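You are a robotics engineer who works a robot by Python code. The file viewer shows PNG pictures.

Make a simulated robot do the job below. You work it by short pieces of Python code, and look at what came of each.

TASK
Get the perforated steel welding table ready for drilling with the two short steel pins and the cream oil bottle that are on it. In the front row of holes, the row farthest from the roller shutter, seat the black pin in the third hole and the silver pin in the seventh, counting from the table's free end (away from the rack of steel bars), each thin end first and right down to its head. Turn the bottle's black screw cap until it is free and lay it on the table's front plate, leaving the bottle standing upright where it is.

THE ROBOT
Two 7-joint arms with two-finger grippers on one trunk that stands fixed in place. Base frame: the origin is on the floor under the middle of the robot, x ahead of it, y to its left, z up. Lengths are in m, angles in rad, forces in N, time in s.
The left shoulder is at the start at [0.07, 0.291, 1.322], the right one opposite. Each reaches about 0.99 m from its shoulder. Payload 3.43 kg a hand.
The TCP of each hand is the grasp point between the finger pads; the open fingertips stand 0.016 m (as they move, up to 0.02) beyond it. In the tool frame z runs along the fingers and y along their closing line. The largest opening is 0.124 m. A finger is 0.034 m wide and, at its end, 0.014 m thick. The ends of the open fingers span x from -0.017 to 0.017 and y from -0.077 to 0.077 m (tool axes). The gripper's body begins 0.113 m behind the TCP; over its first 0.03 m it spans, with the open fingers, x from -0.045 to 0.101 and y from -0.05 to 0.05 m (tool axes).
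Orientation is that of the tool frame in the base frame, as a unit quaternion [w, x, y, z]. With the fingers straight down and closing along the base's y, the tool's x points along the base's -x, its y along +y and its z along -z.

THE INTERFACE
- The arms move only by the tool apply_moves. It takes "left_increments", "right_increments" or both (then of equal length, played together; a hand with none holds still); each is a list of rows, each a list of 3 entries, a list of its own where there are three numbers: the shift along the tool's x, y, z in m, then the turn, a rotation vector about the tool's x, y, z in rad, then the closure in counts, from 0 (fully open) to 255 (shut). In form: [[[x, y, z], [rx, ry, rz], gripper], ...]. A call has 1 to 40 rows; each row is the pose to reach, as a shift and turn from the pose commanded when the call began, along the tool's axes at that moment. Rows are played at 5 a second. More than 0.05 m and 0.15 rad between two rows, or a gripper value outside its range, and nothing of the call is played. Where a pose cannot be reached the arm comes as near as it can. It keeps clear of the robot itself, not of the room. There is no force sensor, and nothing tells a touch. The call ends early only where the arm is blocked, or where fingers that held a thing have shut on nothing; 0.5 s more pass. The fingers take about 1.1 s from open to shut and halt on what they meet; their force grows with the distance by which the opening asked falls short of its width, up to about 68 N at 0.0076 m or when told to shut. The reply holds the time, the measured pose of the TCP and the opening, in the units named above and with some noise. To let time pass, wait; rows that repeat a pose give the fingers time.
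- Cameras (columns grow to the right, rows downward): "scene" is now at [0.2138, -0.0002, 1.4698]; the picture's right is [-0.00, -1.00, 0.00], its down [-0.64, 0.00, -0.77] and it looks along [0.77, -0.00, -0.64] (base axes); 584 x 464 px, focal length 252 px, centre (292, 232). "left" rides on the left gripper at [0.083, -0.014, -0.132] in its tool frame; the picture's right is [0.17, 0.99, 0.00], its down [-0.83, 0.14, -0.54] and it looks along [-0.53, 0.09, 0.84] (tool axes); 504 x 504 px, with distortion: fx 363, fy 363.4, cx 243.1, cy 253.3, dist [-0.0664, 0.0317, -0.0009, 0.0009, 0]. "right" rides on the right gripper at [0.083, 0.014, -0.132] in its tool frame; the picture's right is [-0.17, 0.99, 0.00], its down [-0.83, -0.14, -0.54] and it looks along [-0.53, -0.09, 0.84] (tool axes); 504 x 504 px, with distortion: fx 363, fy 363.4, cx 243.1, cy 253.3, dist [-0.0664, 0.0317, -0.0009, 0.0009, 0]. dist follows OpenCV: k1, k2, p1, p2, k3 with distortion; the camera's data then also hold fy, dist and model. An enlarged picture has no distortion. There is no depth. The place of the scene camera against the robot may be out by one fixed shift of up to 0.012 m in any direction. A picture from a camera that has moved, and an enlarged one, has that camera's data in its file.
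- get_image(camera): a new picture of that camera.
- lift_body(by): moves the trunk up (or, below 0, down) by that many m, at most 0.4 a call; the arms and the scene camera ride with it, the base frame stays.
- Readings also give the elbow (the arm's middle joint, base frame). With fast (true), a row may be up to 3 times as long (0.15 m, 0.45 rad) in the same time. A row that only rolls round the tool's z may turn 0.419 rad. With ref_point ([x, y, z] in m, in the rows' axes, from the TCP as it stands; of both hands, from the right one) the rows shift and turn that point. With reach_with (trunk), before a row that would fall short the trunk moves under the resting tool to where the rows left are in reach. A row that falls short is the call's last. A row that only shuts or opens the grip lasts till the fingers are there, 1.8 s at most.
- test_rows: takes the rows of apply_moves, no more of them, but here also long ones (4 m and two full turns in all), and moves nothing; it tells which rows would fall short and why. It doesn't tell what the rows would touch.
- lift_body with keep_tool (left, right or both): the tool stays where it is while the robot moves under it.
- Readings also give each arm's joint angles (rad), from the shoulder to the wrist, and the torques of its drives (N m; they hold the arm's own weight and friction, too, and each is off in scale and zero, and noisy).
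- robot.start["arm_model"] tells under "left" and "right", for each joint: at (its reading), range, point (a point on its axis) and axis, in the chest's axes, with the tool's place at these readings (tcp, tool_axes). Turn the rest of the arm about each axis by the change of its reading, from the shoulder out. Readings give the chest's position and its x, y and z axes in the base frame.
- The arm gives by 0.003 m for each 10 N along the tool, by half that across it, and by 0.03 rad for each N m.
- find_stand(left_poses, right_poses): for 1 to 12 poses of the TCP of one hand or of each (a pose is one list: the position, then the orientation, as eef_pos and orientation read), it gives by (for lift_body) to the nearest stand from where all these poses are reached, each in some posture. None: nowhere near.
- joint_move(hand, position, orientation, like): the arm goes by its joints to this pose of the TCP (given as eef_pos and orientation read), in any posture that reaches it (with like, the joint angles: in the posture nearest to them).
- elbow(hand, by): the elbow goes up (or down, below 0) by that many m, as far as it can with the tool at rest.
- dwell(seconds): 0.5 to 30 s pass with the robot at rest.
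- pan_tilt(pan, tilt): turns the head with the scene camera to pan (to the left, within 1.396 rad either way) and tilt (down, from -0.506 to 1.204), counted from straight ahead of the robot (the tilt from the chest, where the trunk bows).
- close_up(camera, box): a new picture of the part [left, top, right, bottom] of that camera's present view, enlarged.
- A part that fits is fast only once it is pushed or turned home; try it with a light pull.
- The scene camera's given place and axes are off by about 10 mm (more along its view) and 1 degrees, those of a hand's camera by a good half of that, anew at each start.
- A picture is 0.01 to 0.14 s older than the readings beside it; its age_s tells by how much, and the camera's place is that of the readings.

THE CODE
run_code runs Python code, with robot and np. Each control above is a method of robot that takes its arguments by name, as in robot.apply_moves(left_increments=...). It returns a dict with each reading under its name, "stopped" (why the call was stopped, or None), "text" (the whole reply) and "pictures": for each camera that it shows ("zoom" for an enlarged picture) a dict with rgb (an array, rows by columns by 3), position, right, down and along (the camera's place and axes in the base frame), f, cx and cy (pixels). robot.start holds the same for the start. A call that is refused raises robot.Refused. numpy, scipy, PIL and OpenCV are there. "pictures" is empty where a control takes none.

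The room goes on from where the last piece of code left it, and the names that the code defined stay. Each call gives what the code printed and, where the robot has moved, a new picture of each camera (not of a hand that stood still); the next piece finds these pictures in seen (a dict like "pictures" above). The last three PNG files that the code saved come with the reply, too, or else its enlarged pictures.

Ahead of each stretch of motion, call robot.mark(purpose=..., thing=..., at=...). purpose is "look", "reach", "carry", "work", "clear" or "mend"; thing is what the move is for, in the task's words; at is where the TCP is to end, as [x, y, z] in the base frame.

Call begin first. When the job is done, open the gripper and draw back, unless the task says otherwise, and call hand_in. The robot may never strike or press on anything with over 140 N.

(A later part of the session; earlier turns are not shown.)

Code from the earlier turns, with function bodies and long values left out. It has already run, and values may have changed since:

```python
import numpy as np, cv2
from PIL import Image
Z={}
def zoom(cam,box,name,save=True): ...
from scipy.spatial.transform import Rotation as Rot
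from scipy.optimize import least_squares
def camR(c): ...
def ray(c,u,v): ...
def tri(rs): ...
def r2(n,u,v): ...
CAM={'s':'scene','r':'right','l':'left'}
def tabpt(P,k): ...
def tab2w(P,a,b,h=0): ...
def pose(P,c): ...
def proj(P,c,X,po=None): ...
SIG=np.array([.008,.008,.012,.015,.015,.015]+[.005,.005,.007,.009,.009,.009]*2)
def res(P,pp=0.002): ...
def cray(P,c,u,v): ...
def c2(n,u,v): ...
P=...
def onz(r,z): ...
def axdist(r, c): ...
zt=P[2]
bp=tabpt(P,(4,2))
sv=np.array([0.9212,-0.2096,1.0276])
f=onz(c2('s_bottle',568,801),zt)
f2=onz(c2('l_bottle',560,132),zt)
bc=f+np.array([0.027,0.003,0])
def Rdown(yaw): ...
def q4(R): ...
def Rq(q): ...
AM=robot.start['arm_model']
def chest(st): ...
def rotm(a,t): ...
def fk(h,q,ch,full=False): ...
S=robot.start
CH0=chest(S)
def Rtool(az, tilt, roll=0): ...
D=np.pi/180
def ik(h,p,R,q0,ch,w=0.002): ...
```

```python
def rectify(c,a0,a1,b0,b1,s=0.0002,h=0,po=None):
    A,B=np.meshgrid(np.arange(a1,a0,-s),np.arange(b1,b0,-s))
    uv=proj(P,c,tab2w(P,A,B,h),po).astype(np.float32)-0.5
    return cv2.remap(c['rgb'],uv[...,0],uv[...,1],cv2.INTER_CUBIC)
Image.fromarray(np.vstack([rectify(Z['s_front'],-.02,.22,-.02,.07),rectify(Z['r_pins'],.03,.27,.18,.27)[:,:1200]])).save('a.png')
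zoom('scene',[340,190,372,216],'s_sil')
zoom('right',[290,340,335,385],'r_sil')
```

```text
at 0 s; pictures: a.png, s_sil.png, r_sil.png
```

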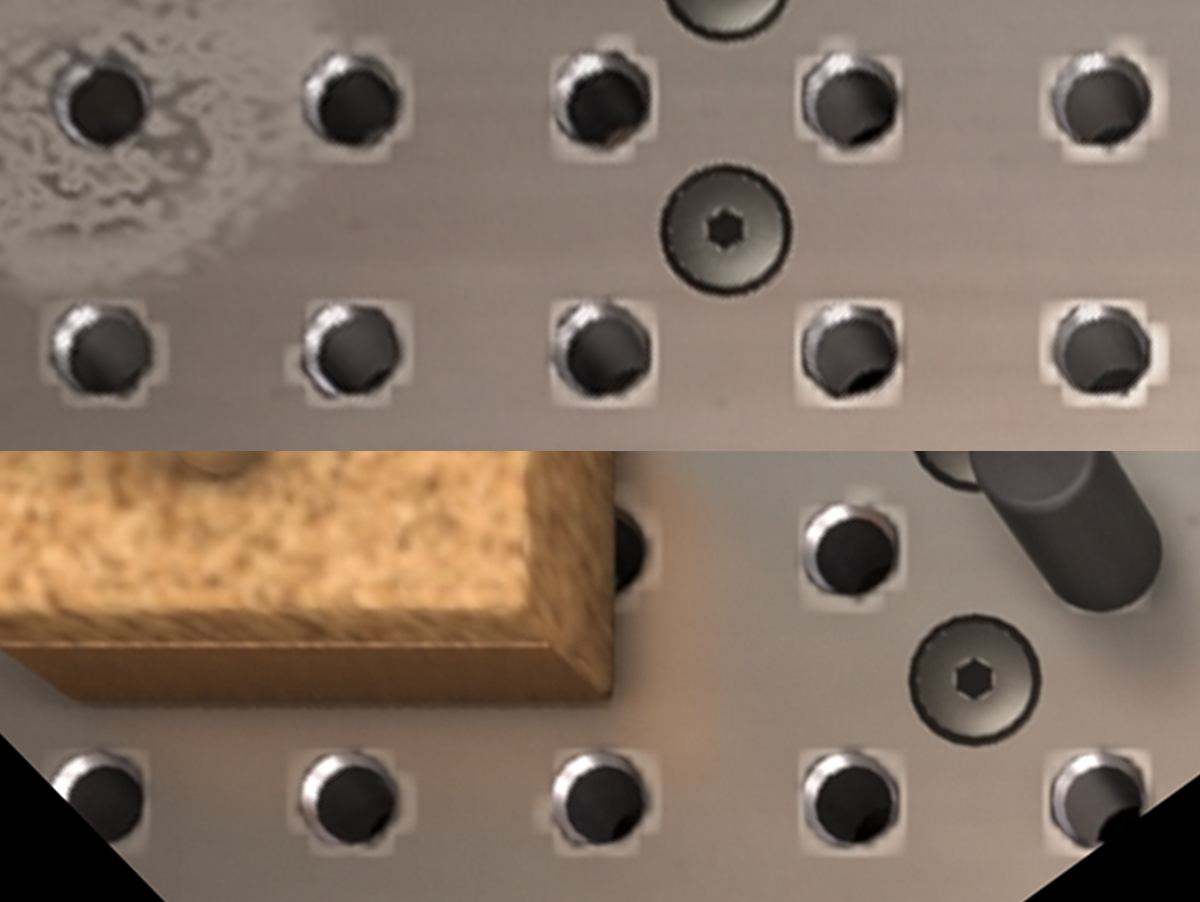

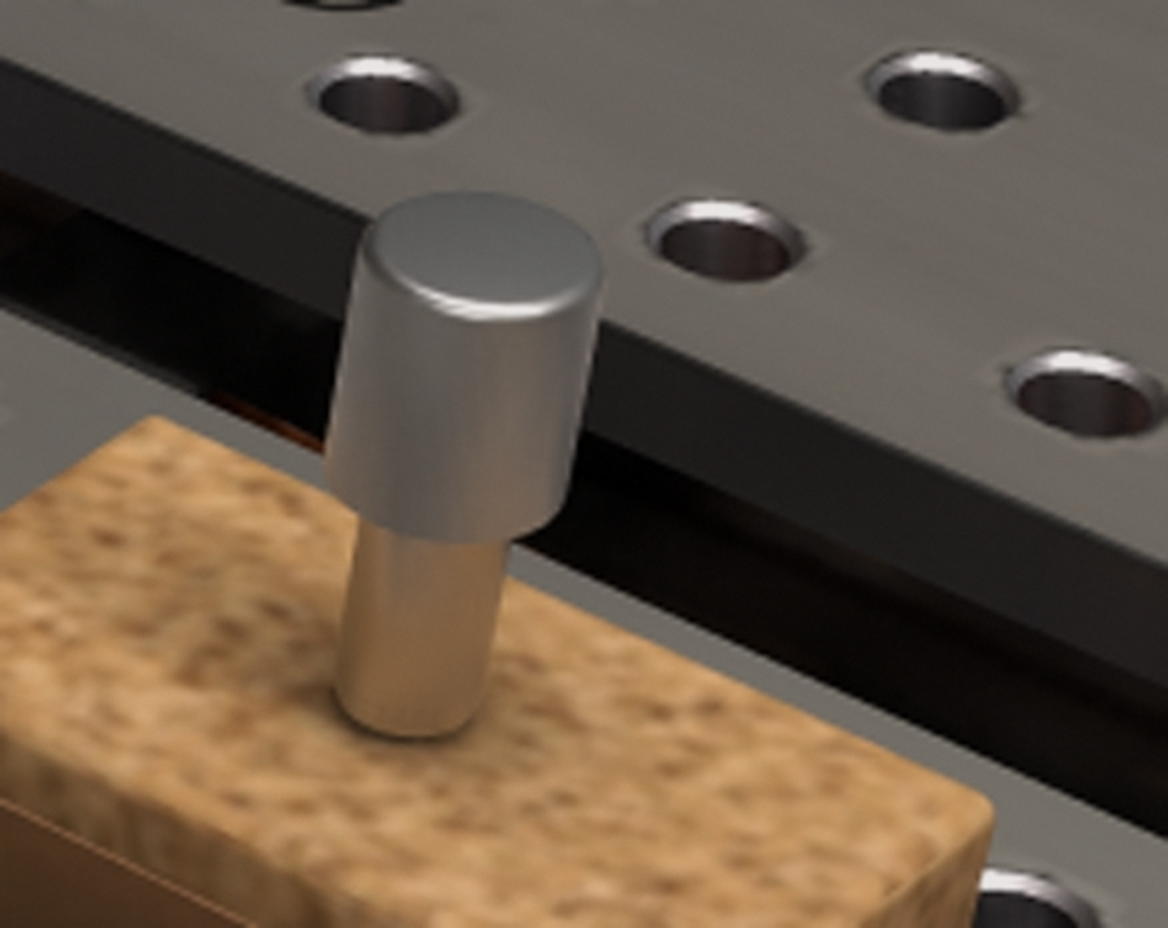

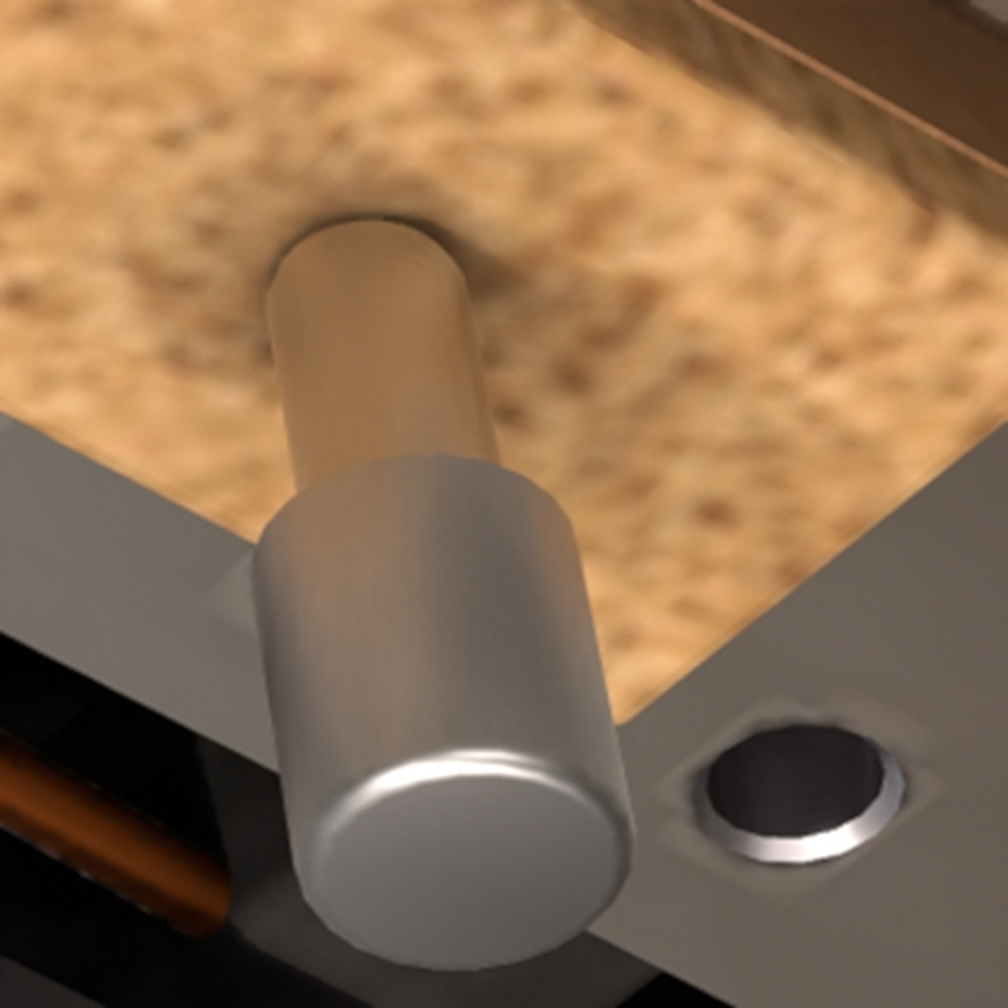

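```python
def state(r):
    global S
    S={**S,**{k:v for k,v in r.items() if k!='pictures'}}
    return r
robot.mark(purpose='reach',thing='black pin',at=[0.812,-0.315,0.965])
r=state(robot.lift_body(by=-0.22)); print(r['text'])
CH=chest(S)
for h in ('left','right'):
    p,R,pts,axs=fk(h,S[h+'_joint angles'],CH,True); print(p,pts[1])
```

```text
t: 3.2
left_eef_pos: [0.5207, 0.1305, 1.0323]
left_orientation: [-0.083, 0.0, 0.997, 0.0]
left_gripper_width: 0.1237
left_joint angles: [2.962, 0.276, -1.894, 1.672, -1.463, 0.85, 2.868]
left_joint torques: [21.96, 0.36, 7.69, -4.91, -0.15, 0.08, -0.4]
left_elbow: [0.4034, 0.3683, 1.353]
right_eef_pos: [0.5236, -0.2516, 0.9943]
right_orientation: [-0.082, 0.0, 0.997, -0.001]
right_gripper_width: 0.124
right_joint angles: [2.962, 0.536, -2.014, 1.827, -1.463, 0.74, 2.728]
right_joint torques: [18.2, -2.36, 6.5, -4.54, 0.01, 0.14, 0.05]
right_elbow: [0.379, -0.4621, 1.3267]
trunk travel left (down, up): [-0.256, 0.334]
chest position: [0.0943, 0.0001, 1.1186]
chest axes: [[0.7916, -0.0001, -0.6111], [0.0, 1.0, -0.0001], [0.6111, 0.0001, 0.7916]]
head pan, tilt: [-0.002, 0.688]
the left hand was carried 0.026 m aside
the right hand was carried 0.019 m aside
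[0.5206 0.1315 1.0341] [0.1101 0.2911 1.1063]
[ 0.5231 -0.2517  0.9946] [ 0.1101 -0.2909  1.1064]
at 3 s; pictures: scene, right, left
```

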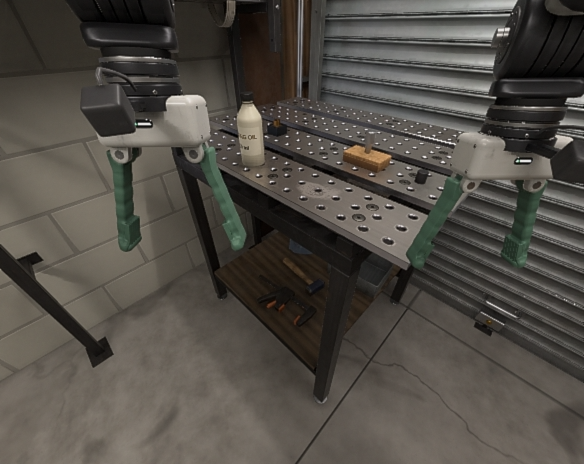

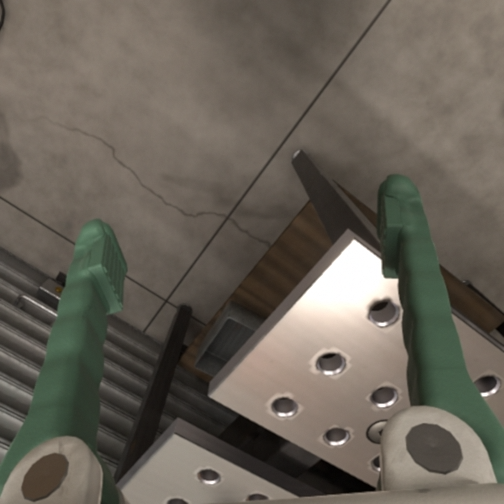

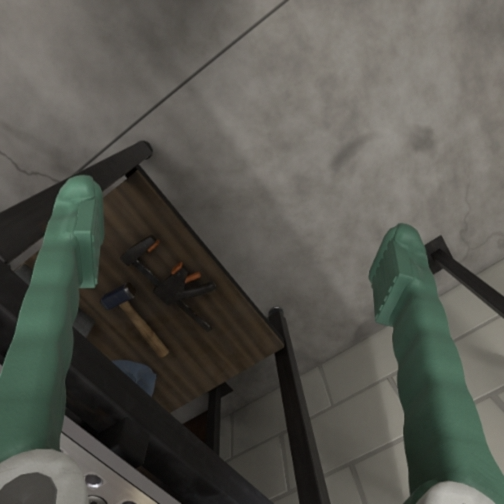

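```python
from scipy import ndimage as ndi
FEATS=[(r,c) for r in range(9) for c in range(1,20)]+[(r,c) for r in (.5,1.5,3.5,4.5,6.5,7.5) for c in (2.5,7.5,12.5)]
TH=np.linspace(0,2*np.pi,72,endpoint=False)
def detect(c,k,po,sr=0.003):
    X=tabpt(P,k); s=0.0002; screw=k[0]%1!=0; r0=0.0126 if screw else 0.0095
    o,R=po
    if (X-o)@R[:,2]<0.05 or (X-o)@R[:,2]/np.linalg.norm(X-o)<0.55: return None
    H,W=c['rgb'].shape[:2]
    ring=proj(P,c,X+(r0+0.001)*np.c_[np.cos(TH),np.sin(TH),0*TH],po)
    if ring.min()<1 or ring[:,0].max()>W-1 or ring[:,1].max()>H-1: return None
    if np.ptp(ring,axis=0).max()<14: return None
    n=int((r0+sr+0.003)/s); g=np.arange(-n,n+1)*s; A,B=np.meshgrid(g,g)
    uv=proj(P,c,X+np.stack([A,B,0*A],-1),po).astype(np.float32)-0.5
    if 'gray' not in c: c['gray']=cv2.cvtColor(c['rgb'],cv2.COLOR_RGB2GRAY).astype(np.float32)
    I=cv2.GaussianBlur(cv2.remap(c['gray'],uv[...,0],uv[...,1],cv2.INTER_CUBIC,borderMode=cv2.BORDER_REPLICATE),(0,0),1.2)
    m=int(sr/s); cc=np.arange(-m,m+1); CX,CY=np.meshgrid(cc,cc)
    def samp(r): return ndi.map_coordinates(I,[n+CY[...,None]+r/s*np.sin(TH),n+CX[...,None]+r/s*np.cos(TH)],order=1)
    if screw: d=np.clip(samp(0.0138)-samp(0.0127),0,None)
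    else: d=np.abs(samp(r0+0.0005)-samp(r0-0.0005))
    sc=np.sqrt(d).mean(-1); j,i=np.unravel_index(sc.argmax(),sc.shape)
    if min(i,j)==0 or max(i,j)==2*m or sc.max()<3.6: return None
    def sub(a,b,c_): return 0.5*(a-c_)/(a-2*b+c_)
    dx=(cc[i]+sub(*sc[j,i-1:i+2]))*s; dy=(cc[j]+sub(*sc[j-1:j+2,i]))*s
    return proj(P,c,X+[dx,dy,0],po),np.array([dx,dy]),sc.max()
def pnp(pics,po=None,srs=(0.005,0.0015),verbose=True):
    po=pose(P,pics[0]) if po is None else po
    for sr in srs:
        ob=[(c,k,d[0]) for c in pics for k in FEATS for d in [detect(c,k,po,sr)] if d is not None]
        for c in pics: c.setdefault('R0',camR(c))
        dirs=np.array([c['R0'].T@ray(c,*uv)[1] for c,k,uv in ob]); X=np.array([tabpt(P,k) for c,k,uv in ob])
        w=np.array([2.0 if k[0]%1 else 1.0 for c,k,uv in ob])
        def f(e):
            o=po[0]+e[:3]; R=Rot.from_rotvec(e[3:]).as_matrix()@po[1]; d=dirs@R.T
            return (((o+d*((P[2]-o[2])/d[:,2])[:,None]-X)[:,:2])*w[:,None]).ravel()/0.00025
        s=least_squares(f,np.zeros(6),loss='cauchy',f_scale=2 if sr<0.002 else 4,x_scale=0.001)
        po=(po[0]+s.x[:3],Rot.from_rotvec(s.x[3:]).as_matrix()@po[1])
    cov=np.linalg.inv(s.jac.T@s.jac)
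    if verbose: print(pics[0]['cam'],len(ob),'median err mm',round(np.median(np.abs(s.fun))*0.25,3),'sd',np.sqrt(np.diag(cov)))
    Rt=Rot.from_euler('z',P[3]).as_matrix()
    v=dict(pics=pics,o=Rt.T@(po[0]-P[:3]),R=Rt.T@po[1],cov=cov,ob=ob)
    for c in pics: c['view']=v
    return v
def vpose(v,P_=None):
    P_=P if P_ is None else P_
    Rt=Rot.from_euler('z',P_[3]).as_matrix(); return P_[:3]+Rt@v['o'],Rt@v['R']
def verr(v,P_):
    o,R=vpose(v,P_); o2,R2=pose(P_,v['pics'][0]); return np.r_[o-o2,Rot.from_matrix(R@R2.T).as_rotvec()]
def refit():
    global P
    Ls=[np.linalg.inv(np.linalg.cholesky(4*v['cov']+np.diag([.0004]*3+[.0012]*3)**2)) for v in VIEWS]
    def f(x): return np.concatenate([L@verr(v,x) for L,v in zip(Ls,VIEWS)]+[x[6:]/SIG,(x[4:6]-[.05,.2])/1e-6])
    s=least_squares(f,P,x_scale=0.001); P=s.x; sd=np.sqrt(np.diag(np.linalg.inv(s.jac.T@s.jac)))
    print('table',P[:4],sd[:4]); print(P[6:].reshape(3,6)); print('sd',sd[6:].reshape(3,6))
    for v in VIEWS: print(v['pics'][0]['cam'],verr(v,P))
def zoom(cam,box,name=None,save=True):
    z=robot.close_up(camera=cam,box=[int(b) for b in box])['pictures']['zoom']; z['cam']=cam; z['R0']=camR(z)
    if name: Z[name]=z
    if name and save: Image.fromarray(z['rgb']).resize((z['rgb'].shape[1]*2,z['rgb'].shape[0]*2),Image.BICUBIC).save(name+'.png')
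    return z
def full(cam):
    z=robot.get_image(camera=cam)['pictures'][cam]; z['cam']=cam; z['R0']=camR(z); return z
P[4:6]=[.05,.2]
for n in Z: Z[n]['cam']=CAM[n[0]]
VIEWS=[pnp([Z['s_front'],Z['s_pins'],Z['s_bottle'],Z['s_sil']]),pnp([Z['r_front'],Z['r_pins'],Z['r_sil']]),pnp([Z['l_bottle']])]
refit()
VIEWS.append(pnp([zoom('scene',[320,170,440,265],'s2a'),zoom('scene',[235,140,355,235],'s2b',False),zoom('scene',[330,130,440,217],'s2c'),zoom('scene',[200,85,310,172],'s2d')]))
VIEWS.append(pnp([zoom('right',[240,280,450,490],'r2a',False),zoom('right',[180,330,354,504],'r2b',False),zoom('right',[330,280,504,454],'r2c',False)]))
refit()
```

```text
scene 137 median err mm 0.154 sd [0.0001 0.0002 0.0002 0.0001 0.0001 0.0001]
right 35 median err mm 0.199 sd [0.0002 0.0005 0.0006 0.0008 0.0008 0.0004]
left 17 median err mm 0.038 sd [0.0003 0.0007 0.0009 0.0008 0.0009 0.0006]
table [ 0.6    -0.1751  0.946   0.7859] [0.0038 0.0035 0.0042 0.0057]
[[ 0.0042  0.0058  0.     -0.0006  0.0046  0.0064]
 [ 0.0015  0.0041 -0.0061 -0.0001 -0.0046 -0.0066]
 [ 0.0005 -0.0021  0.0046 -0.0078  0.0008  0.0043]]
sd [[0.0035 0.0035 0.0045 0.0012 0.0045 0.0038]
 [0.0034 0.0034 0.0046 0.0019 0.0035 0.0049]
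 [0.0034 0.0034 0.0047 0.002  0.0036 0.0049]]
scene [-0. -0. -0.  0. -0. -0.]
right [ 0.0001  0.0001  0.0004 -0.0004  0.0005  0.0001]
left [ 0.     -0.0001 -0.0007  0.0001 -0.0008 -0.    ]
scene 127 median err mm 0.153 sd [0.0001 0.0001 0.0001 0.0001 0.0001 0.0002]
right 14 median err mm 0.067 sd [0.0004 0.0006 0.0009 0.0016 0.0027 0.0016]
table [ 0.603  -0.1758  0.9466  0.7855] [0.0032 0.0034 0.0033 0.0048]
[[ 0.0047  0.0036  0.0027 -0.0008  0.005   0.0067]
 [ 0.0029  0.006  -0.0035 -0.0008 -0.0068 -0.0065]
 [-0.0006  0.0006  0.0057 -0.0079  0.0006  0.0046]]
sd [[0.0034 0.003  0.0036 0.0009 0.0038 0.0032]
 [0.0033 0.0031 0.0034 0.0017 0.0028 0.0044]
 [0.0034 0.0031 0.0038 0.002  0.0033 0.0042]]
scene [-0.0005 -0.0001  0.0005  0.     -0.0002  0.0001]
right [-0.0001 -0.0014  0.0021  0.0014  0.0009  0.001 ]
left [ 0.0001 -0.0001 -0.0006  0.0002 -0.0007  0.    ]
scene [ 0.0005  0.     -0.0005 -0.      0.0002 -0.0001]
right [ 0.0005  0.0015 -0.0003 -0.0033  0.0018 -0.0027]
at 3 s; pictures: s2a.png, s2c.png, s2d.png
```

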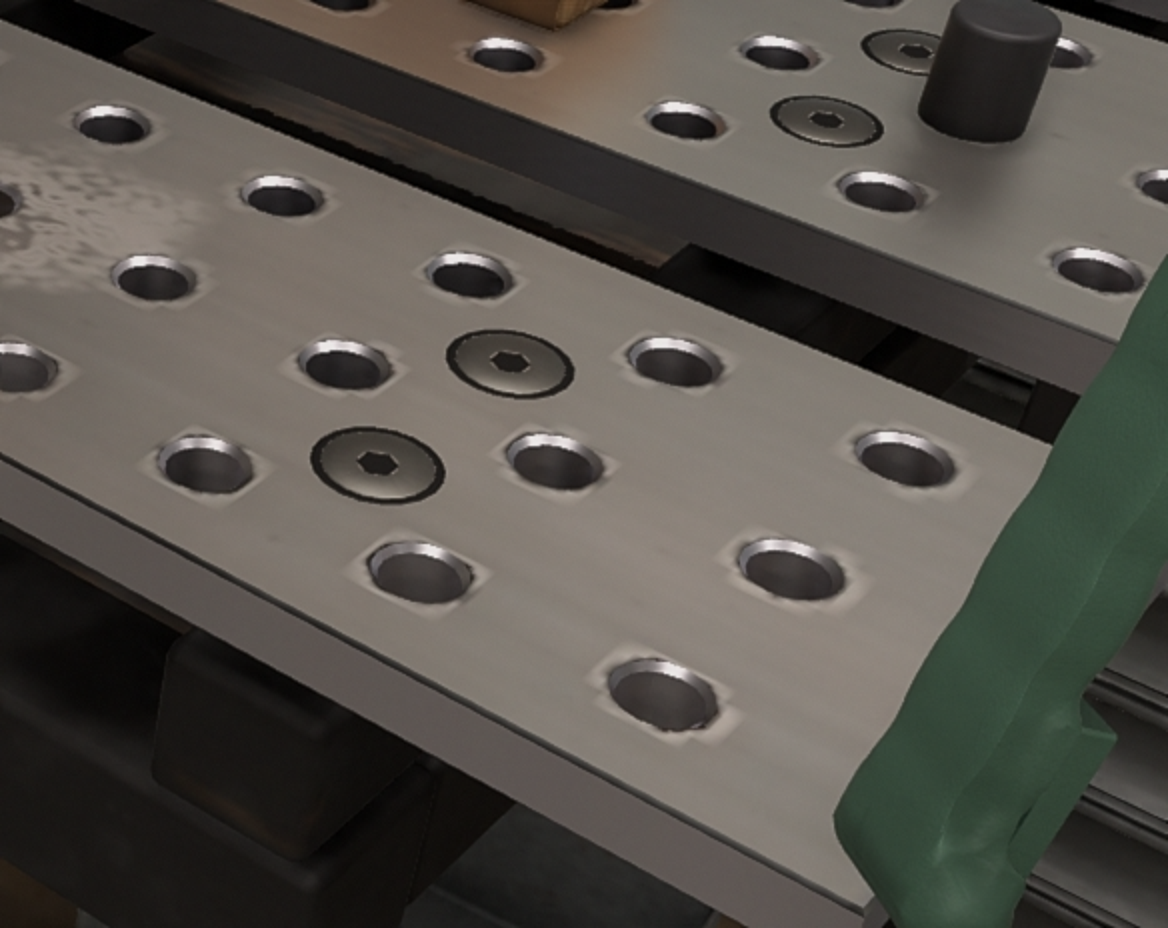

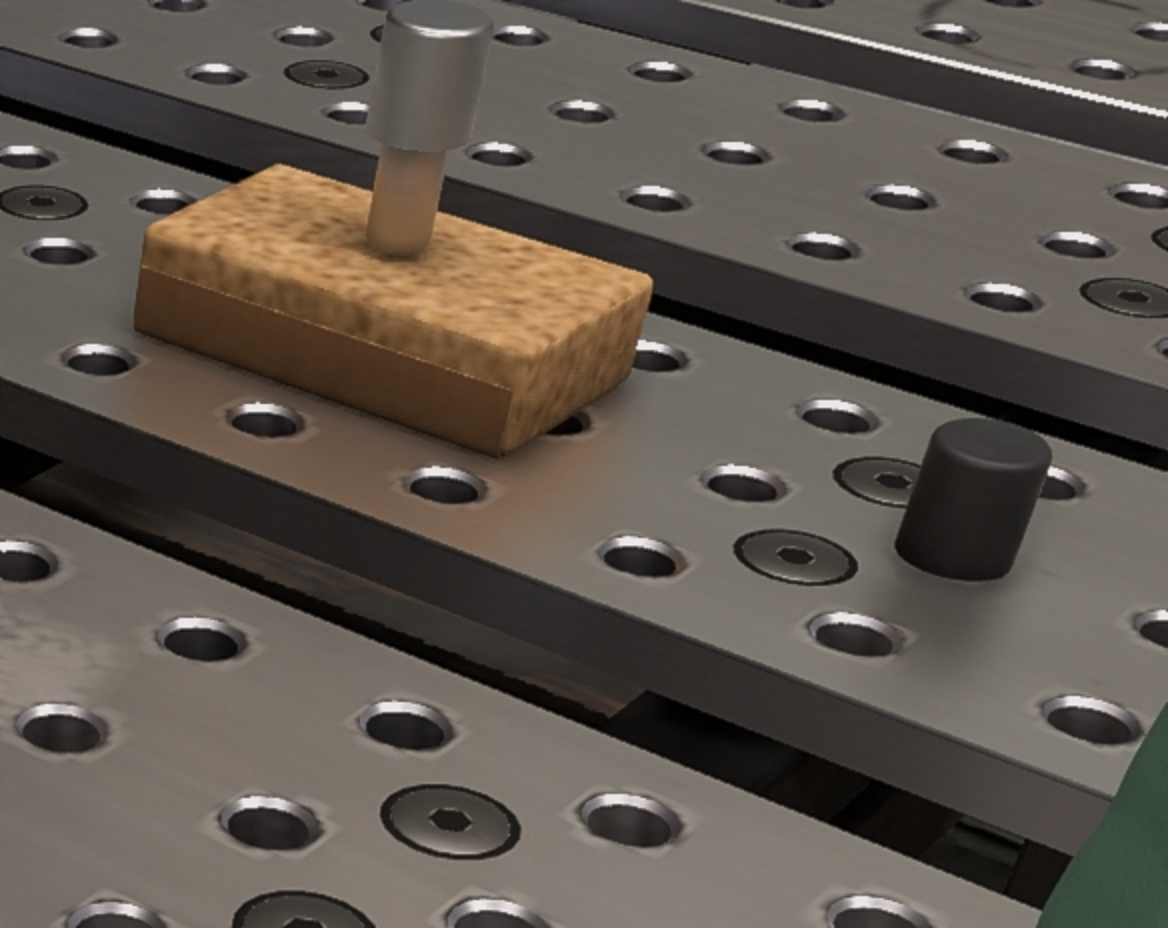

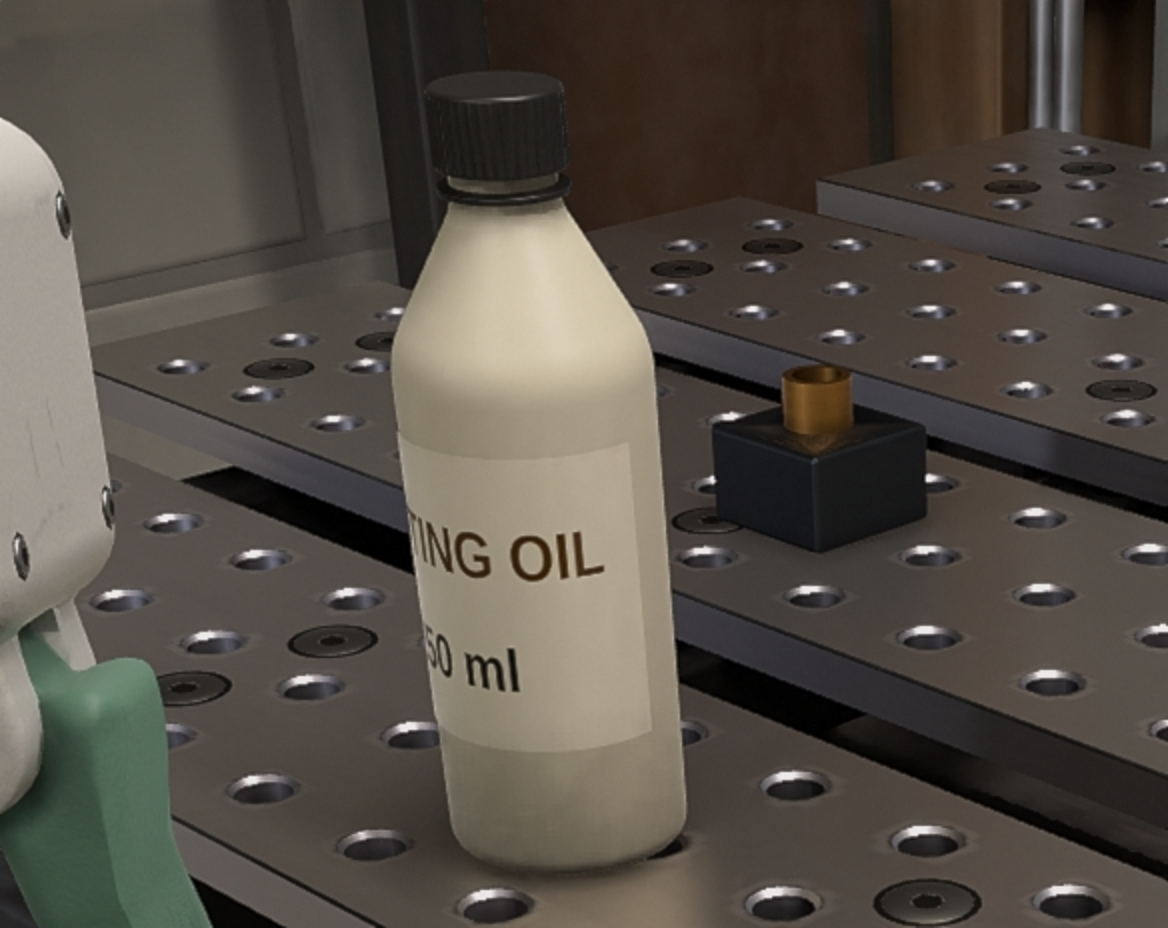

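```python
rng=np.random.default_rng(0)
def sols(h,p,R,n=40,ch=None):
    ch=CH if ch is None else ch
    m=AM[h]; out=[]
    for i in range(n):
        q,e=ik(h,np.array(p),R,rng.uniform(m['range'][:,0],m['range'][:,1]),ch,w=1e-4)
        if e<0.001:
            mg=np.minimum(q-m['range'][:,0],m['range'][:,1]-q).min()
            out.append((q,fk(h,q,ch,True)[2][3],mg))
    return sorted(out,key=lambda s:s[0][2])
for name,p,az,t in [('black',[.815,-.317,.965],10,45),('h3',[.674,-.105,.965],30,45),('silver',[.924,-.212,1.02],8,45),('h7',[.815,.036,.965],28,45),('bottle',[.93,.093,1.02],45,80)]:
    print(name)
    ss=sols('right',p,Rtool(az*D,t*D,np.pi))
    for q,e,mg in ss[::max(1,len(ss)//8)]: print('  ',q.round(2),e.round(2),round(mg,2))
```

```text
black
   [ 2.86  0.68 -2.33  1.67 -0.63 -0.11 -0.76] [ 0.38 -0.51  1.28] 0.1
   [ 2.24  0.8  -1.28  1.59 -1.19 -0.41 -1.1 ] [ 0.4  -0.55  1.12] 0.28
   [ 1.64  0.2  -0.34  1.53  1.45 -1.94  1.89] [ 0.44 -0.36  0.92] 0.02
   [ 1.52  0.01  0.02  1.67  0.63 -1.79  2.38] [ 0.42 -0.29  0.88] 0.22
   [ 1.61 -0.23  0.58  1.64 -0.84 -1.81 -2.98] [ 0.43 -0.22  0.91] 0.02
   [-0.19  2.54  0.63  1.68 -0.5  -0.07 -0.68] [ 0.37 -0.49  1.3 ] 0.03
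   [-0.27  2.47  0.79  1.67 -0.61 -0.1  -0.75] [ 0.38 -0.51  1.28] 0.09
   [-0.39  2.4   1.01  1.65 -0.76 -0.16 -0.84] [ 0.38 -0.53  1.24] 0.17
   [ 2.95 -0.29  2.51  1.65  0.74 -0.15  0.1 ] [ 0.41 -0.2   1.33] 0.02
h3
   [ 2.86  0.54 -2.11  2.08 -0.71 -0.27 -0.6 ] [ 0.4  -0.47  1.3 ] 0.11
   [ 2.77  0.58 -1.98  2.07 -0.81 -0.29 -0.63] [ 0.41 -0.48  1.27] 0.19
   [ 2.47  0.64 -1.56  2.05 -1.12 -0.37 -0.72] [ 0.43 -0.49  1.19] 0.35
   [ 2.39  0.63 -1.45  2.04 -1.2  -0.39 -0.74] [ 0.43 -0.49  1.16] 0.27
   [ 2.33  0.62 -1.37  2.04 -1.26 -0.41 -0.75] [ 0.44 -0.49  1.15] 0.21
   [-0.41  2.55  1.22  2.07 -0.86 -0.3  -0.65] [ 0.41 -0.48  1.26] 0.02
   [-0.42  2.54  1.23  2.07 -0.86 -0.3  -0.65] [ 0.41 -0.48  1.26] 0.02
   [-0.46  2.53  1.29  2.06 -0.91 -0.31 -0.66] [ 0.41 -0.49  1.24] 0.03
   [-0.71  2.51  1.64  2.05 -1.16 -0.38 -0.73] [ 0.43 -0.49  1.17] 0.06
silver
   [ 2.84  0.18 -2.55  1.15 -0.48  0.23 -0.49] [ 0.44 -0.34  1.3 ] 0.02
   [ 2.49  0.35 -1.63  0.99 -1.05 -0.19 -1.09] [ 0.47 -0.39  1.2 ] 0.42
   [ 2.4   0.35 -1.4   0.96 -1.13 -0.33 -1.21] [ 0.48 -0.39  1.18] 0.34
   [ 2.26  0.32 -1.02  0.91 -1.23 -0.59 -1.41] [ 0.48 -0.39  1.14] 0.24
   [ 2.12  0.24 -0.6   0.89 -1.27 -0.91 -1.64] [ 0.49 -0.36  1.09] 0.2
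   [ 1.83 -0.15 -0.03  1.13  0.56 -1.51  2.58] [ 0.47 -0.23  0.99] 0.25
   [ 1.8  -0.12 -0.02  1.17  0.24 -1.53  2.86] [ 0.47 -0.24  0.98] 0.14
   [ 1.8  -0.11 -0.01  1.18  0.11 -1.54  2.98] [ 0.47 -0.25  0.98] 0.02
   [ 2.07 -0.38  0.48  0.9   1.25 -1.07  1.64] [ 0.47 -0.16  1.08] 0.02
   [ 2.83 -0.34  2.55  1.12  0.63  0.17  0.5 ] [ 0.43 -0.18  1.29] 0.02
h7
   [ 2.83 -0.03 -2.37  1.39 -0.43  0.04 -0.45] [ 0.44 -0.26  1.31] 0.13
   [ 2.43  0.16 -1.61  1.3  -0.99 -0.28 -0.96] [ 0.49 -0.32  1.18] 0.48
   [ 2.27  0.15 -1.32  1.26 -1.14 -0.46 -1.12] [ 0.49 -0.32  1.13] 0.33
   [ 2.19  0.13 -1.16  1.23 -1.21 -0.57 -1.21] [ 0.5  -0.31  1.1 ] 0.26
   [ 2.05  0.06 -0.89  1.2  -1.31 -0.77 -1.35] [ 0.49 -0.29  1.06] 0.16
   [ 2.02  0.04 -0.81  1.19 -1.33 -0.83 -1.4 ] [ 0.49 -0.28  1.05] 0.13
   [ 1.55 -0.38 -0.23  1.41  0.16 -1.58  2.92] [ 0.41 -0.14  0.91] 0.02
   [ 1.55 -0.38 -0.23  1.41  0.16 -1.58  2.92] [ 0.41 -0.14  0.91] 0.02
   [ 1.55 -0.38 -0.23  1.41  0.16 -1.58  2.92] [ 0.41 -0.14  0.91] 0.02
   [ 1.55 -0.38 -0.22  1.41  0.08 -1.58  2.98] [ 0.41 -0.14  0.91] 0.02
   [ 1.55 -0.38 -0.22  1.41  0.08 -1.58  2.98] [ 0.41 -0.14  0.91] 0.02
bottle
   [ 2.51 -0.03 -2.52  0.94  0.35 -0.11 -0.76] [ 0.49 -0.26  1.19] 0.04
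   [ 2.51 -0.03 -2.51  0.94  0.35 -0.11 -0.77] [ 0.49 -0.26  1.19] 0.05
   [ 2.47  0.03 -2.35  0.95  0.27 -0.07 -0.92] [ 0.49 -0.28  1.18] 0.22
   [ 2.28  0.13 -1.84  0.97 -0.   -0.03 -1.37] [ 0.5  -0.31  1.12] 0.53
   [ 2.18  0.15 -1.57  0.96 -0.14 -0.04 -1.61] [ 0.5  -0.31  1.09] 0.55
   [ 2.06  0.13 -1.27  0.95 -0.29 -0.08 -1.86] [ 0.49 -0.31  1.05] 0.53
   [ 1.94  0.07 -0.94  0.93 -0.43 -0.16 -2.15] [ 0.49 -0.29  1.01] 0.47
   [ 1.84 -0.02 -0.63  0.91 -0.54 -0.28 -2.43] [ 0.48 -0.26  0.98] 0.38
   [ 1.84 -0.03 -0.62  0.91 -0.54 -0.28 -2.44] [ 0.48 -0.26  0.98] 0.38
at 3 s; pictures: none, as the robot has not moved
```

```python
zoom('scene',[480,205,570,277],'f1'); zoom('scene',[95,195,175,259],'f2'); zoom('right',[50,210,160,320],'f3')
def cur(h): return np.array(S[h+'_eef_pos']),Rq(S[h+'_orientation'])
def cnt(w): return float(np.clip(255*(1-w/0.124),0,255))
def torows(h,poses,base=None):
    p0,R0=cur(h) if base is None else base
    return [[[float(x) for x in R0.inv().apply(np.array(p)-p0)],[float(x) for x in (R0.inv()*R).as_rotvec()],int(round(g))] for p,R,g in poses]
def ease(n): t=np.arange(1,n+1)/n; return 0.25*t+0.75*(0.5-0.5*np.cos(np.pi*t))
def bez(ctrl,t):
    c=np.array(ctrl,float)
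    while len(c)>1: c=c[:-1]*(1-t)+c[1:]*t
    return c[0]
def curve(ctrl,n):  # control points: x,y,z,az,tilt,roll (deg),grip counts
    out=[]
    for t in ease(n):
        v=bez(ctrl,t); out.append((v[:3],Rtool(*(v[3:6]*D)),v[6]))
    return out
def steps(h,poses):
    p,R=cur(h); a=b=0
    for p2,R2,g in poses:
        a=max(a,np.linalg.norm(p2-p)); b=max(b,(R.inv()*R2).magnitude()); p,R=p2,R2
    return round(a,3),round(b,3)
def sim(h,poses,q=None,every=4):
    q=np.array(S[h+'_joint angles']) if q is None else q
    for i,(p,R,g) in enumerate(poses):
        q,e=ik(h,p,R,q,chest(S))
        if i%every==0 or i==len(poses)-1: print(i,p.round(3),q.round(2),round(e,4),fk(h,q,chest(S),True)[2][3].round(2))
    return q
bp=tabpt(P,(4,2)); print(bp)
G=bp+[0,0,0.024]; Rg=Rtool(25*D,45*D,-np.pi)
pre=G-0.045*Rg.apply([0,0,1])+[0,0,0.012]
p0,_=cur('right')
path=curve([[*p0,0,-9.4,0,0],[p0[0]+.03,p0[1]-.02,1.09,5,15,-60,40],[pre[0]-.07,pre[1]-.02,1.08,20,40,-130,110],[*pre,25,45,-180,cnt(0.055)]],32)
print(steps('right',path)); sim('right',path)
print(robot.test_rows(right_increments=torows('right',path))['text'])
```

```text
[ 0.8151 -0.3172  0.9466]
(np.float64(0.015), 0.174)
0 [ 0.525 -0.252  0.997] [ 2.95  0.56 -1.99  1.84 -1.45  0.71  2.72] 0.009 [ 0.38 -0.47  1.32]
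4 [ 0.534 -0.258  1.016] [ 2.95  0.61 -1.93  1.89 -1.45  0.63  2.49] 0.021 [ 0.37 -0.49  1.32]
8 [ 0.557 -0.27   1.041] [ 2.95  0.7  -1.85  1.92 -1.45  0.49  2.04] 0.0304 [ 0.35 -0.51  1.31]
12 [ 0.599 -0.29   1.059] [ 2.95  0.77 -1.8   1.91 -1.45  0.34  1.37] 0.0204 [ 0.34 -0.54  1.3 ]
16 [ 0.654 -0.311  1.065] [ 2.94  0.83 -1.8   1.85 -1.38  0.2   0.6 ] 0.0 [ 0.33 -0.55  1.29]
20 [ 0.709 -0.327  1.056] [ 2.89  0.89 -1.87  1.79 -1.17  0.1  -0.13] 0.0 [ 0.32 -0.57  1.26]
24 [ 0.752 -0.334  1.039] [ 2.84  0.91 -1.93  1.72 -0.97  0.07 -0.7 ] 0.0 [ 0.33 -0.58  1.25]
28 [ 0.778 -0.333  1.022] [ 2.8   0.9  -1.98  1.67 -0.85  0.07 -1.04] 0.0 [ 0.34 -0.58  1.24]
31 [ 0.786 -0.331  1.014] [ 2.78  0.89 -2.    1.65 -0.81  0.07 -1.16] 0.0 [ 0.34 -0.57  1.23]
right hand would fall short: row 2, 3, 4, 5, 6, 7, 8, 9, 10, 11, 12, 13, 14, 15, 16, 17, 18, 25, 26, 27, 28, 29, 30, 31, 32 (row 2: joint 1, 5 at its end (1 is at the shoulder); short by 0.004 m and 0.035 rad; another posture of the arm reaches the last pose; with reach_with the robot looks for a place from which the rows are in reach)
at 3 s; pictures: scene, f1.png, f2.png, f3.png
```

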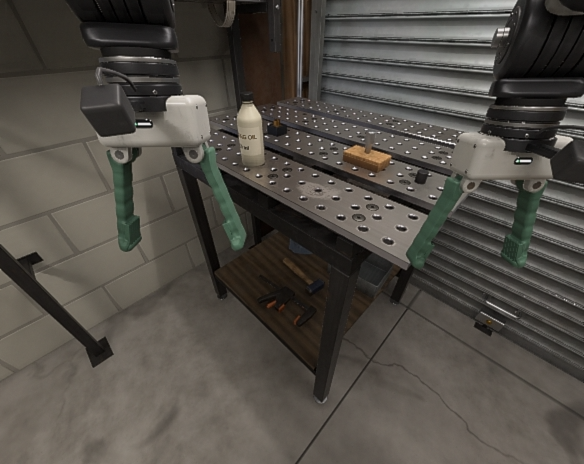

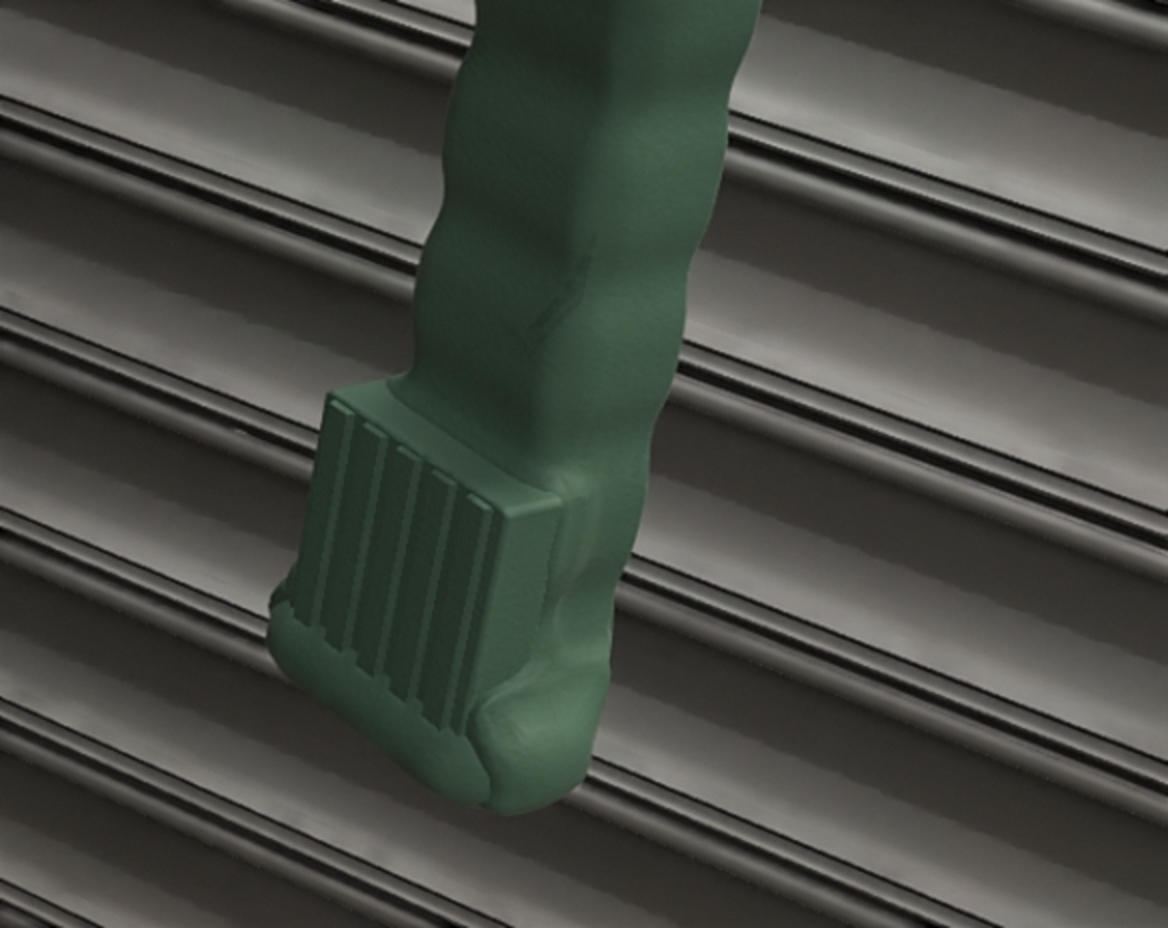

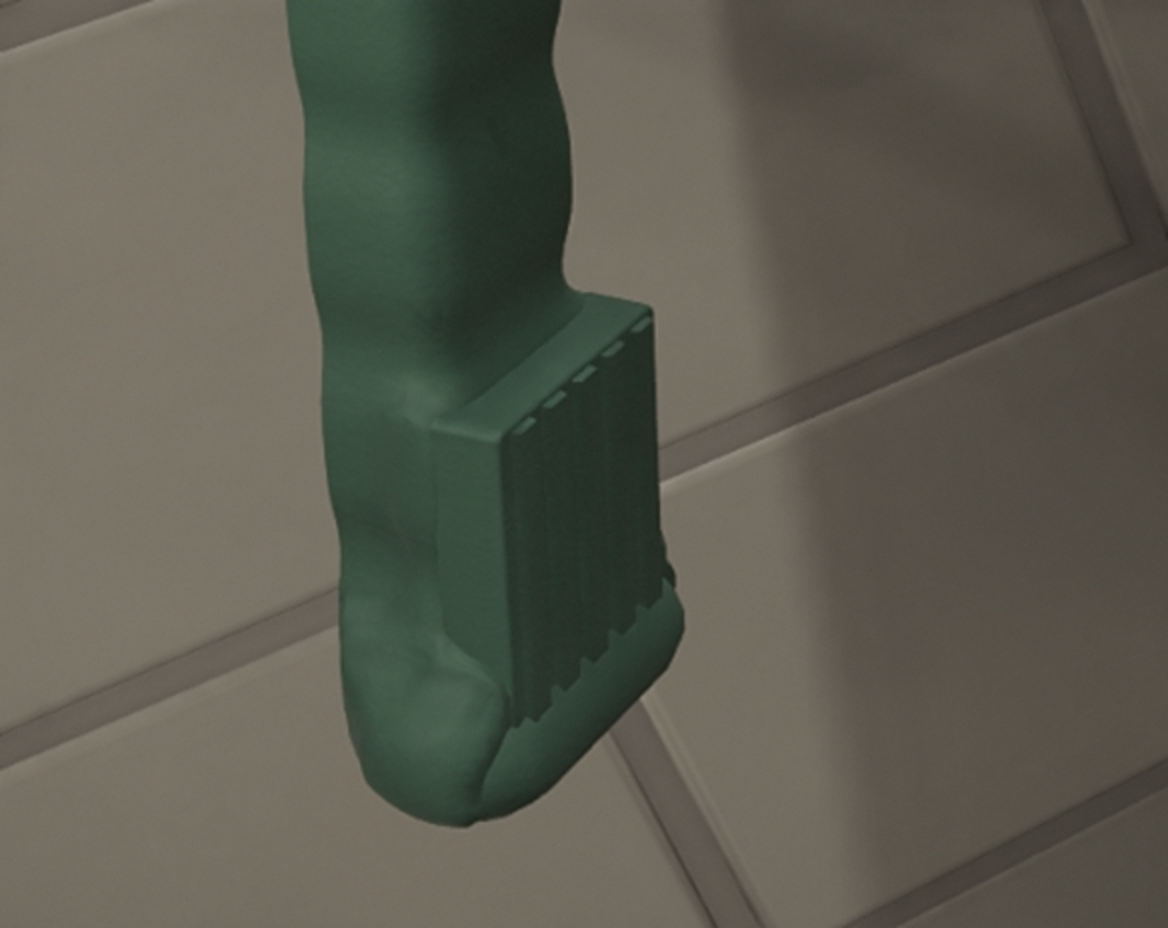

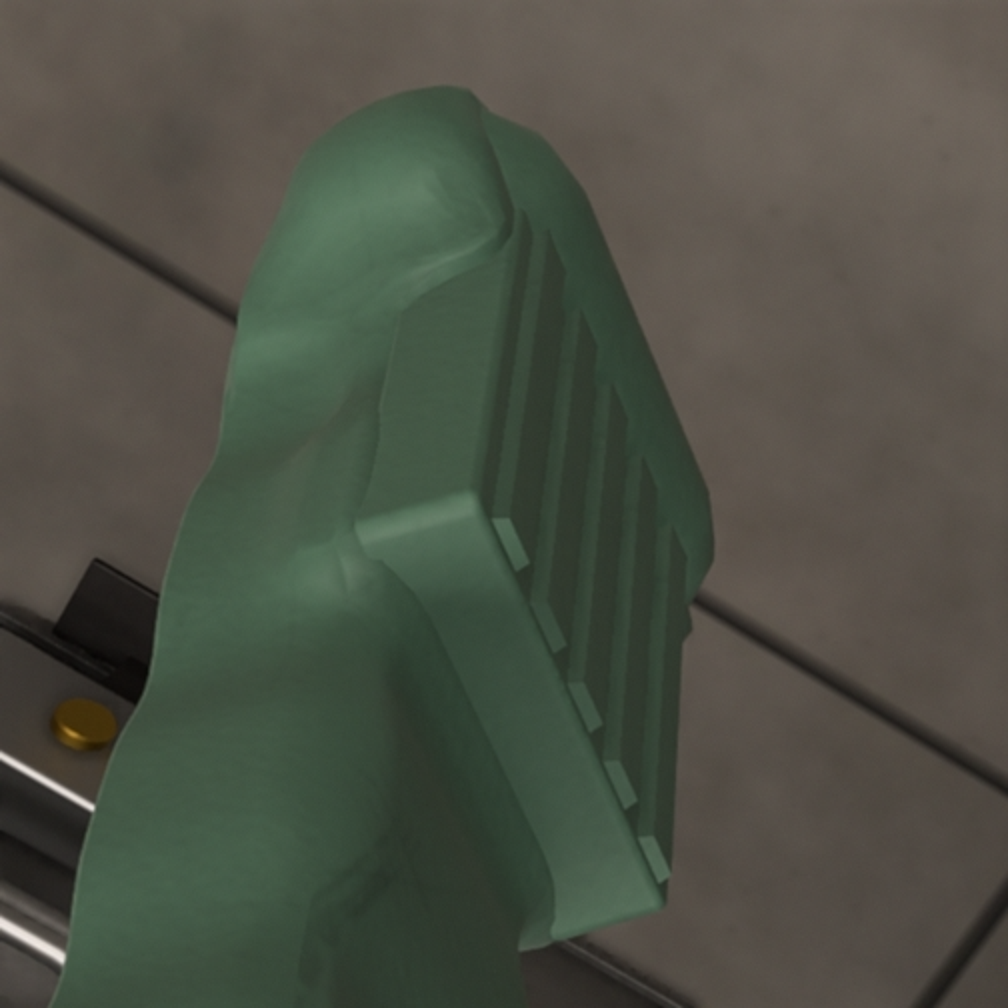

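```python
def jpath(h,qs,n,g0,g1,end=None):
    q0=np.array(S[h+'_joint angles']); ch=chest(S); p0,R0=cur(h); pf,Rf=fk(h,q0,ch)
    dp=p0-pf; dR=(R0*Rot.from_matrix(Rf).inv()).as_rotvec(); out=[]
    for t in ease(n):
        p,R=fk(h,bez([q0]+list(qs),t),ch); out.append((p+dp*(1-t),Rot.from_rotvec(dR*(1-t))*Rot.from_matrix(R),g0+(g1-g0)*t))
    return out
q0=np.array(S['right_joint angles'])
for az,tl in ((25,45),(15,45),(15,35),(25,35)):
    Rg=Rtool(az*D,tl*D,-np.pi); pre=G-0.045*Rg.apply([0,0,1])+[0,0,0.012]
    q1,e=ik('right',pre,Rg,np.array([2.75,.8,-1.95,1.65,-.85,0,-1.1]),CH); 
    qm=(q0+q1)/2; qm[0]=2.95; qm[3]=1.85; qm[4]=-1.0
    path=jpath('right',[qm,q1],38,0,cnt(0.055))
    print(az,tl,q1,e,steps('right',path),[p[0].round(3) for p in path[::6]])
    print(robot.test_rows(right_increments=torows('right',path))['text'])
```

```text
25 45 [ 2.7567  0.9014 -1.958   1.6457 -0.8298  0.0621 -1.1762] 3.2538393142184186e-06 (np.float64(0.011), 0.145) [array([ 0.526, -0.251,  0.994]), array([ 0.55 , -0.242,  0.992]), array([ 0.595, -0.23 ,  0.995]), array([ 0.653, -0.229,  1.005]), array([ 0.714, -0.252,  1.016]), array([ 0.761, -0.294,  1.018]), array([ 0.785, -0.328,  1.015])]
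right hand would fall short: row 30 (row 30: joint 3, 5 at its end (1 is at the shoulder); short by 0.007 m and 3.7 rad; another posture of the arm reaches the last pose; with reach_with the robot looks for a place from which the rows are in reach)
15 45 [ 2.7709  0.8589 -1.9542  1.7115 -0.9028 -0.0923 -0.9574] 5.895566695667627e-06 (np.float64(0.011), 0.137) [array([ 0.526, -0.251,  0.994]), array([ 0.553, -0.243,  0.992]), array([ 0.602, -0.231,  0.994]), array([ 0.662, -0.23 ,  1.005]), array([ 0.72 , -0.253,  1.016]), array([ 0.762, -0.292,  1.018]), array([ 0.783, -0.323,  1.015])]
right hand would fall short: row 32 (row 32: joint 3, 5 at its end (1 is at the shoulder); short by 0.006 m and 3.944 rad; another posture of the arm reaches the last pose; with reach_with the robot looks for a place from which the rows are in reach)
15 35 [ 2.8002  0.7193 -1.974   1.5091 -1.0455  0.1122 -0.9854] 8.57079624103916e-06 (np.float64(0.012), 0.136) [array([ 0.525, -0.251,  0.994]), array([ 0.548, -0.238,  0.992]), array([ 0.591, -0.221,  0.994]), array([ 0.65 , -0.216,  1.004]), array([ 0.714, -0.239,  1.016]), array([ 0.763, -0.284,  1.021]), array([ 0.788, -0.321,  1.02 ])]
right hand would fall short: row 32 (row 32: joint 3, 5 at its end (1 is at the shoulder); short by 0.007 m and 4.049 rad; another posture of the arm reaches the last pose; with reach_with the robot looks for a place from which the rows are in reach)
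25 35 [ 2.7956  0.7465 -1.9909  1.455  -0.9899  0.2314 -1.194 ] 1.3878044466057215e-05 (np.float64(0.012), 0.143) [array([ 0.525, -0.251,  0.994]), array([ 0.546, -0.238,  0.992]), array([ 0.585, -0.221,  0.994]), array([ 0.643, -0.216,  1.004]), array([ 0.709, -0.239,  1.016]), array([ 0.762, -0.286,  1.021]), array([ 0.79 , -0.325,  1.02 ])]
right hand would fall short: row 29 (row 29: joint 3, 5 at its end (1 is at the shoulder); short by 0.008 m and 3.805 rad; another posture of the arm reaches the last pose; with reach_with the robot looks for a place from which the rows are in reach)
at 3 s; pictures: scene
```

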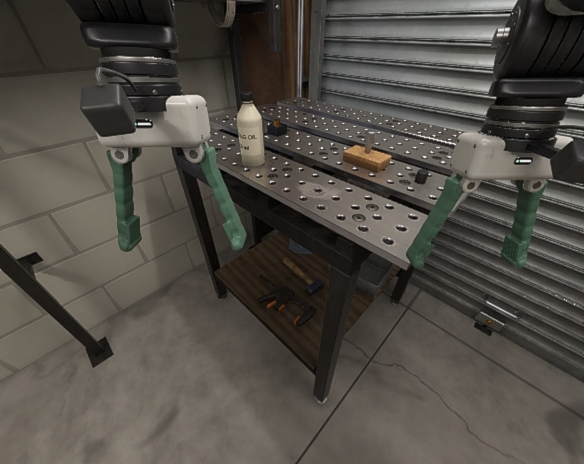

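```python
def torows(h,poses,base=None):
    p0,R0=cur(h) if base is None else base; rows=[]; prev=np.zeros(3)
    for p,R,g in poses:
        rv=(R0.inv()*R).as_rotvec(); n=np.linalg.norm(rv)
        if n>1e-6:
            alt=rv*(1-2*np.pi/n)
            if np.linalg.norm(alt-prev)<np.linalg.norm(rv-prev): rv=alt
        prev=rv; rows.append([[float(x) for x in R0.inv().apply(np.array(p)-p0)],[float(x) for x in rv],int(round(g))])
    return rows
def lowest(p,R,g):
    w=0.062*(1-g/255)+0.015
    pts=[[x,y,0.02] for x in(-.017,.017) for y in(-w,w)]+[[x,y,z] for x in(-.045,.11) for y in(-.05,.05) for z in(-.113,-.16)]
    return (p+R.apply(pts))[:,2].min()
Rg=Rtool(25*D,40*D,-np.pi); pre=G-0.04*Rg.apply([0,0,1])+[0,0,0.012]
q1,e=ik('right',pre,Rg,np.array([2.75,.8,-1.95,1.65,-.85,0,-1.1]),CH)
qm=(q0+q1)/2; qm[0]=2.95; qm[3]=1.72; qm[4]=-0.9; qm[1]=0.8
path=jpath('right',[qm,q1],39,0,cnt(0.055))
print(steps('right',path)); print([(p[0].round(3),round(lowest(*p),3)) for p in path[::4]])
print(robot.test_rows(right_increments=torows('right',path))['text'])
```

```text
(np.float64(0.011), 0.138)
[(array([ 0.526, -0.251,  0.994]), np.float64(0.971)), (array([ 0.544, -0.245,  0.995]), np.float64(0.968)), (array([ 0.573, -0.238,  0.999]), np.float64(0.969)), (array([ 0.611, -0.234,  1.008]), np.float64(0.982)), (array([ 0.653, -0.236,  1.019]), np.float64(0.981)), (array([ 0.694, -0.247,  1.029]), np.float64(0.981)), (array([ 0.731, -0.266,  1.033]), np.float64(0.984)), (array([ 0.759, -0.289,  1.03 ]), np.float64(0.986)), (array([ 0.778, -0.309,  1.023]), np.float64(0.987)), (array([ 0.789, -0.324,  1.016]), np.float64(0.987))]
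every row is in reach
at 3 s; pictures: scene
```

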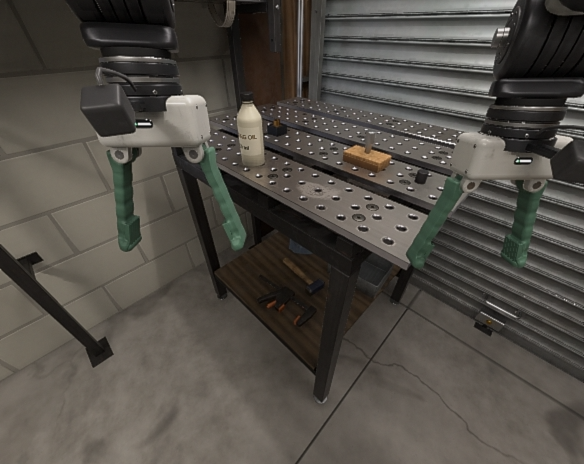

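```python
def go(show=True,**kw):
    r=state(robot.apply_moves(**{h+'_increments':torows(h,ps) for h,ps in kw.items()}))
    if r['stopped']: print('STOPPED',r['stopped'])
    if show:
        for h,ps in kw.items():
            p,R=cur(h); print(h,'t',r['t'],'pos',p,'err',(p-ps[-1][0]).round(4),'rot err',(R*ps[-1][1].inv()).as_rotvec().round(4),'w',r[h+'_gripper_width'])
            print('  q',r[h+'_joint angles'],'tau',r[h+'_joint torques'],'elbow',r[h+'_elbow'],'chest',r['chest position'])
        extra=[l for l in r['text'].split('\n') if l.split(':')[0] not in r]
        if extra: print(extra)
    return r
robot.mark(purpose='reach',thing='black pin',at=[float(x) for x in G])
r=go(right=path)
```

```text
right t 11.5 pos [ 0.7923 -0.3294  1.009 ] err [ 0.0005 -0.0013 -0.0042] rot err [0.0034 0.0029 0.0005] w 0.0548
  q [2.71, 0.836, -1.883, 1.539, -0.955, 0.12, -1.213] tau [21.98, -5.65, 9.53, -2.21, 1.69, -0.19, 0.13] elbow [0.3649, -0.5571, 1.2285] chest [0.095, -0.0002, 1.1188]
at 11 s; pictures: scene, right
```

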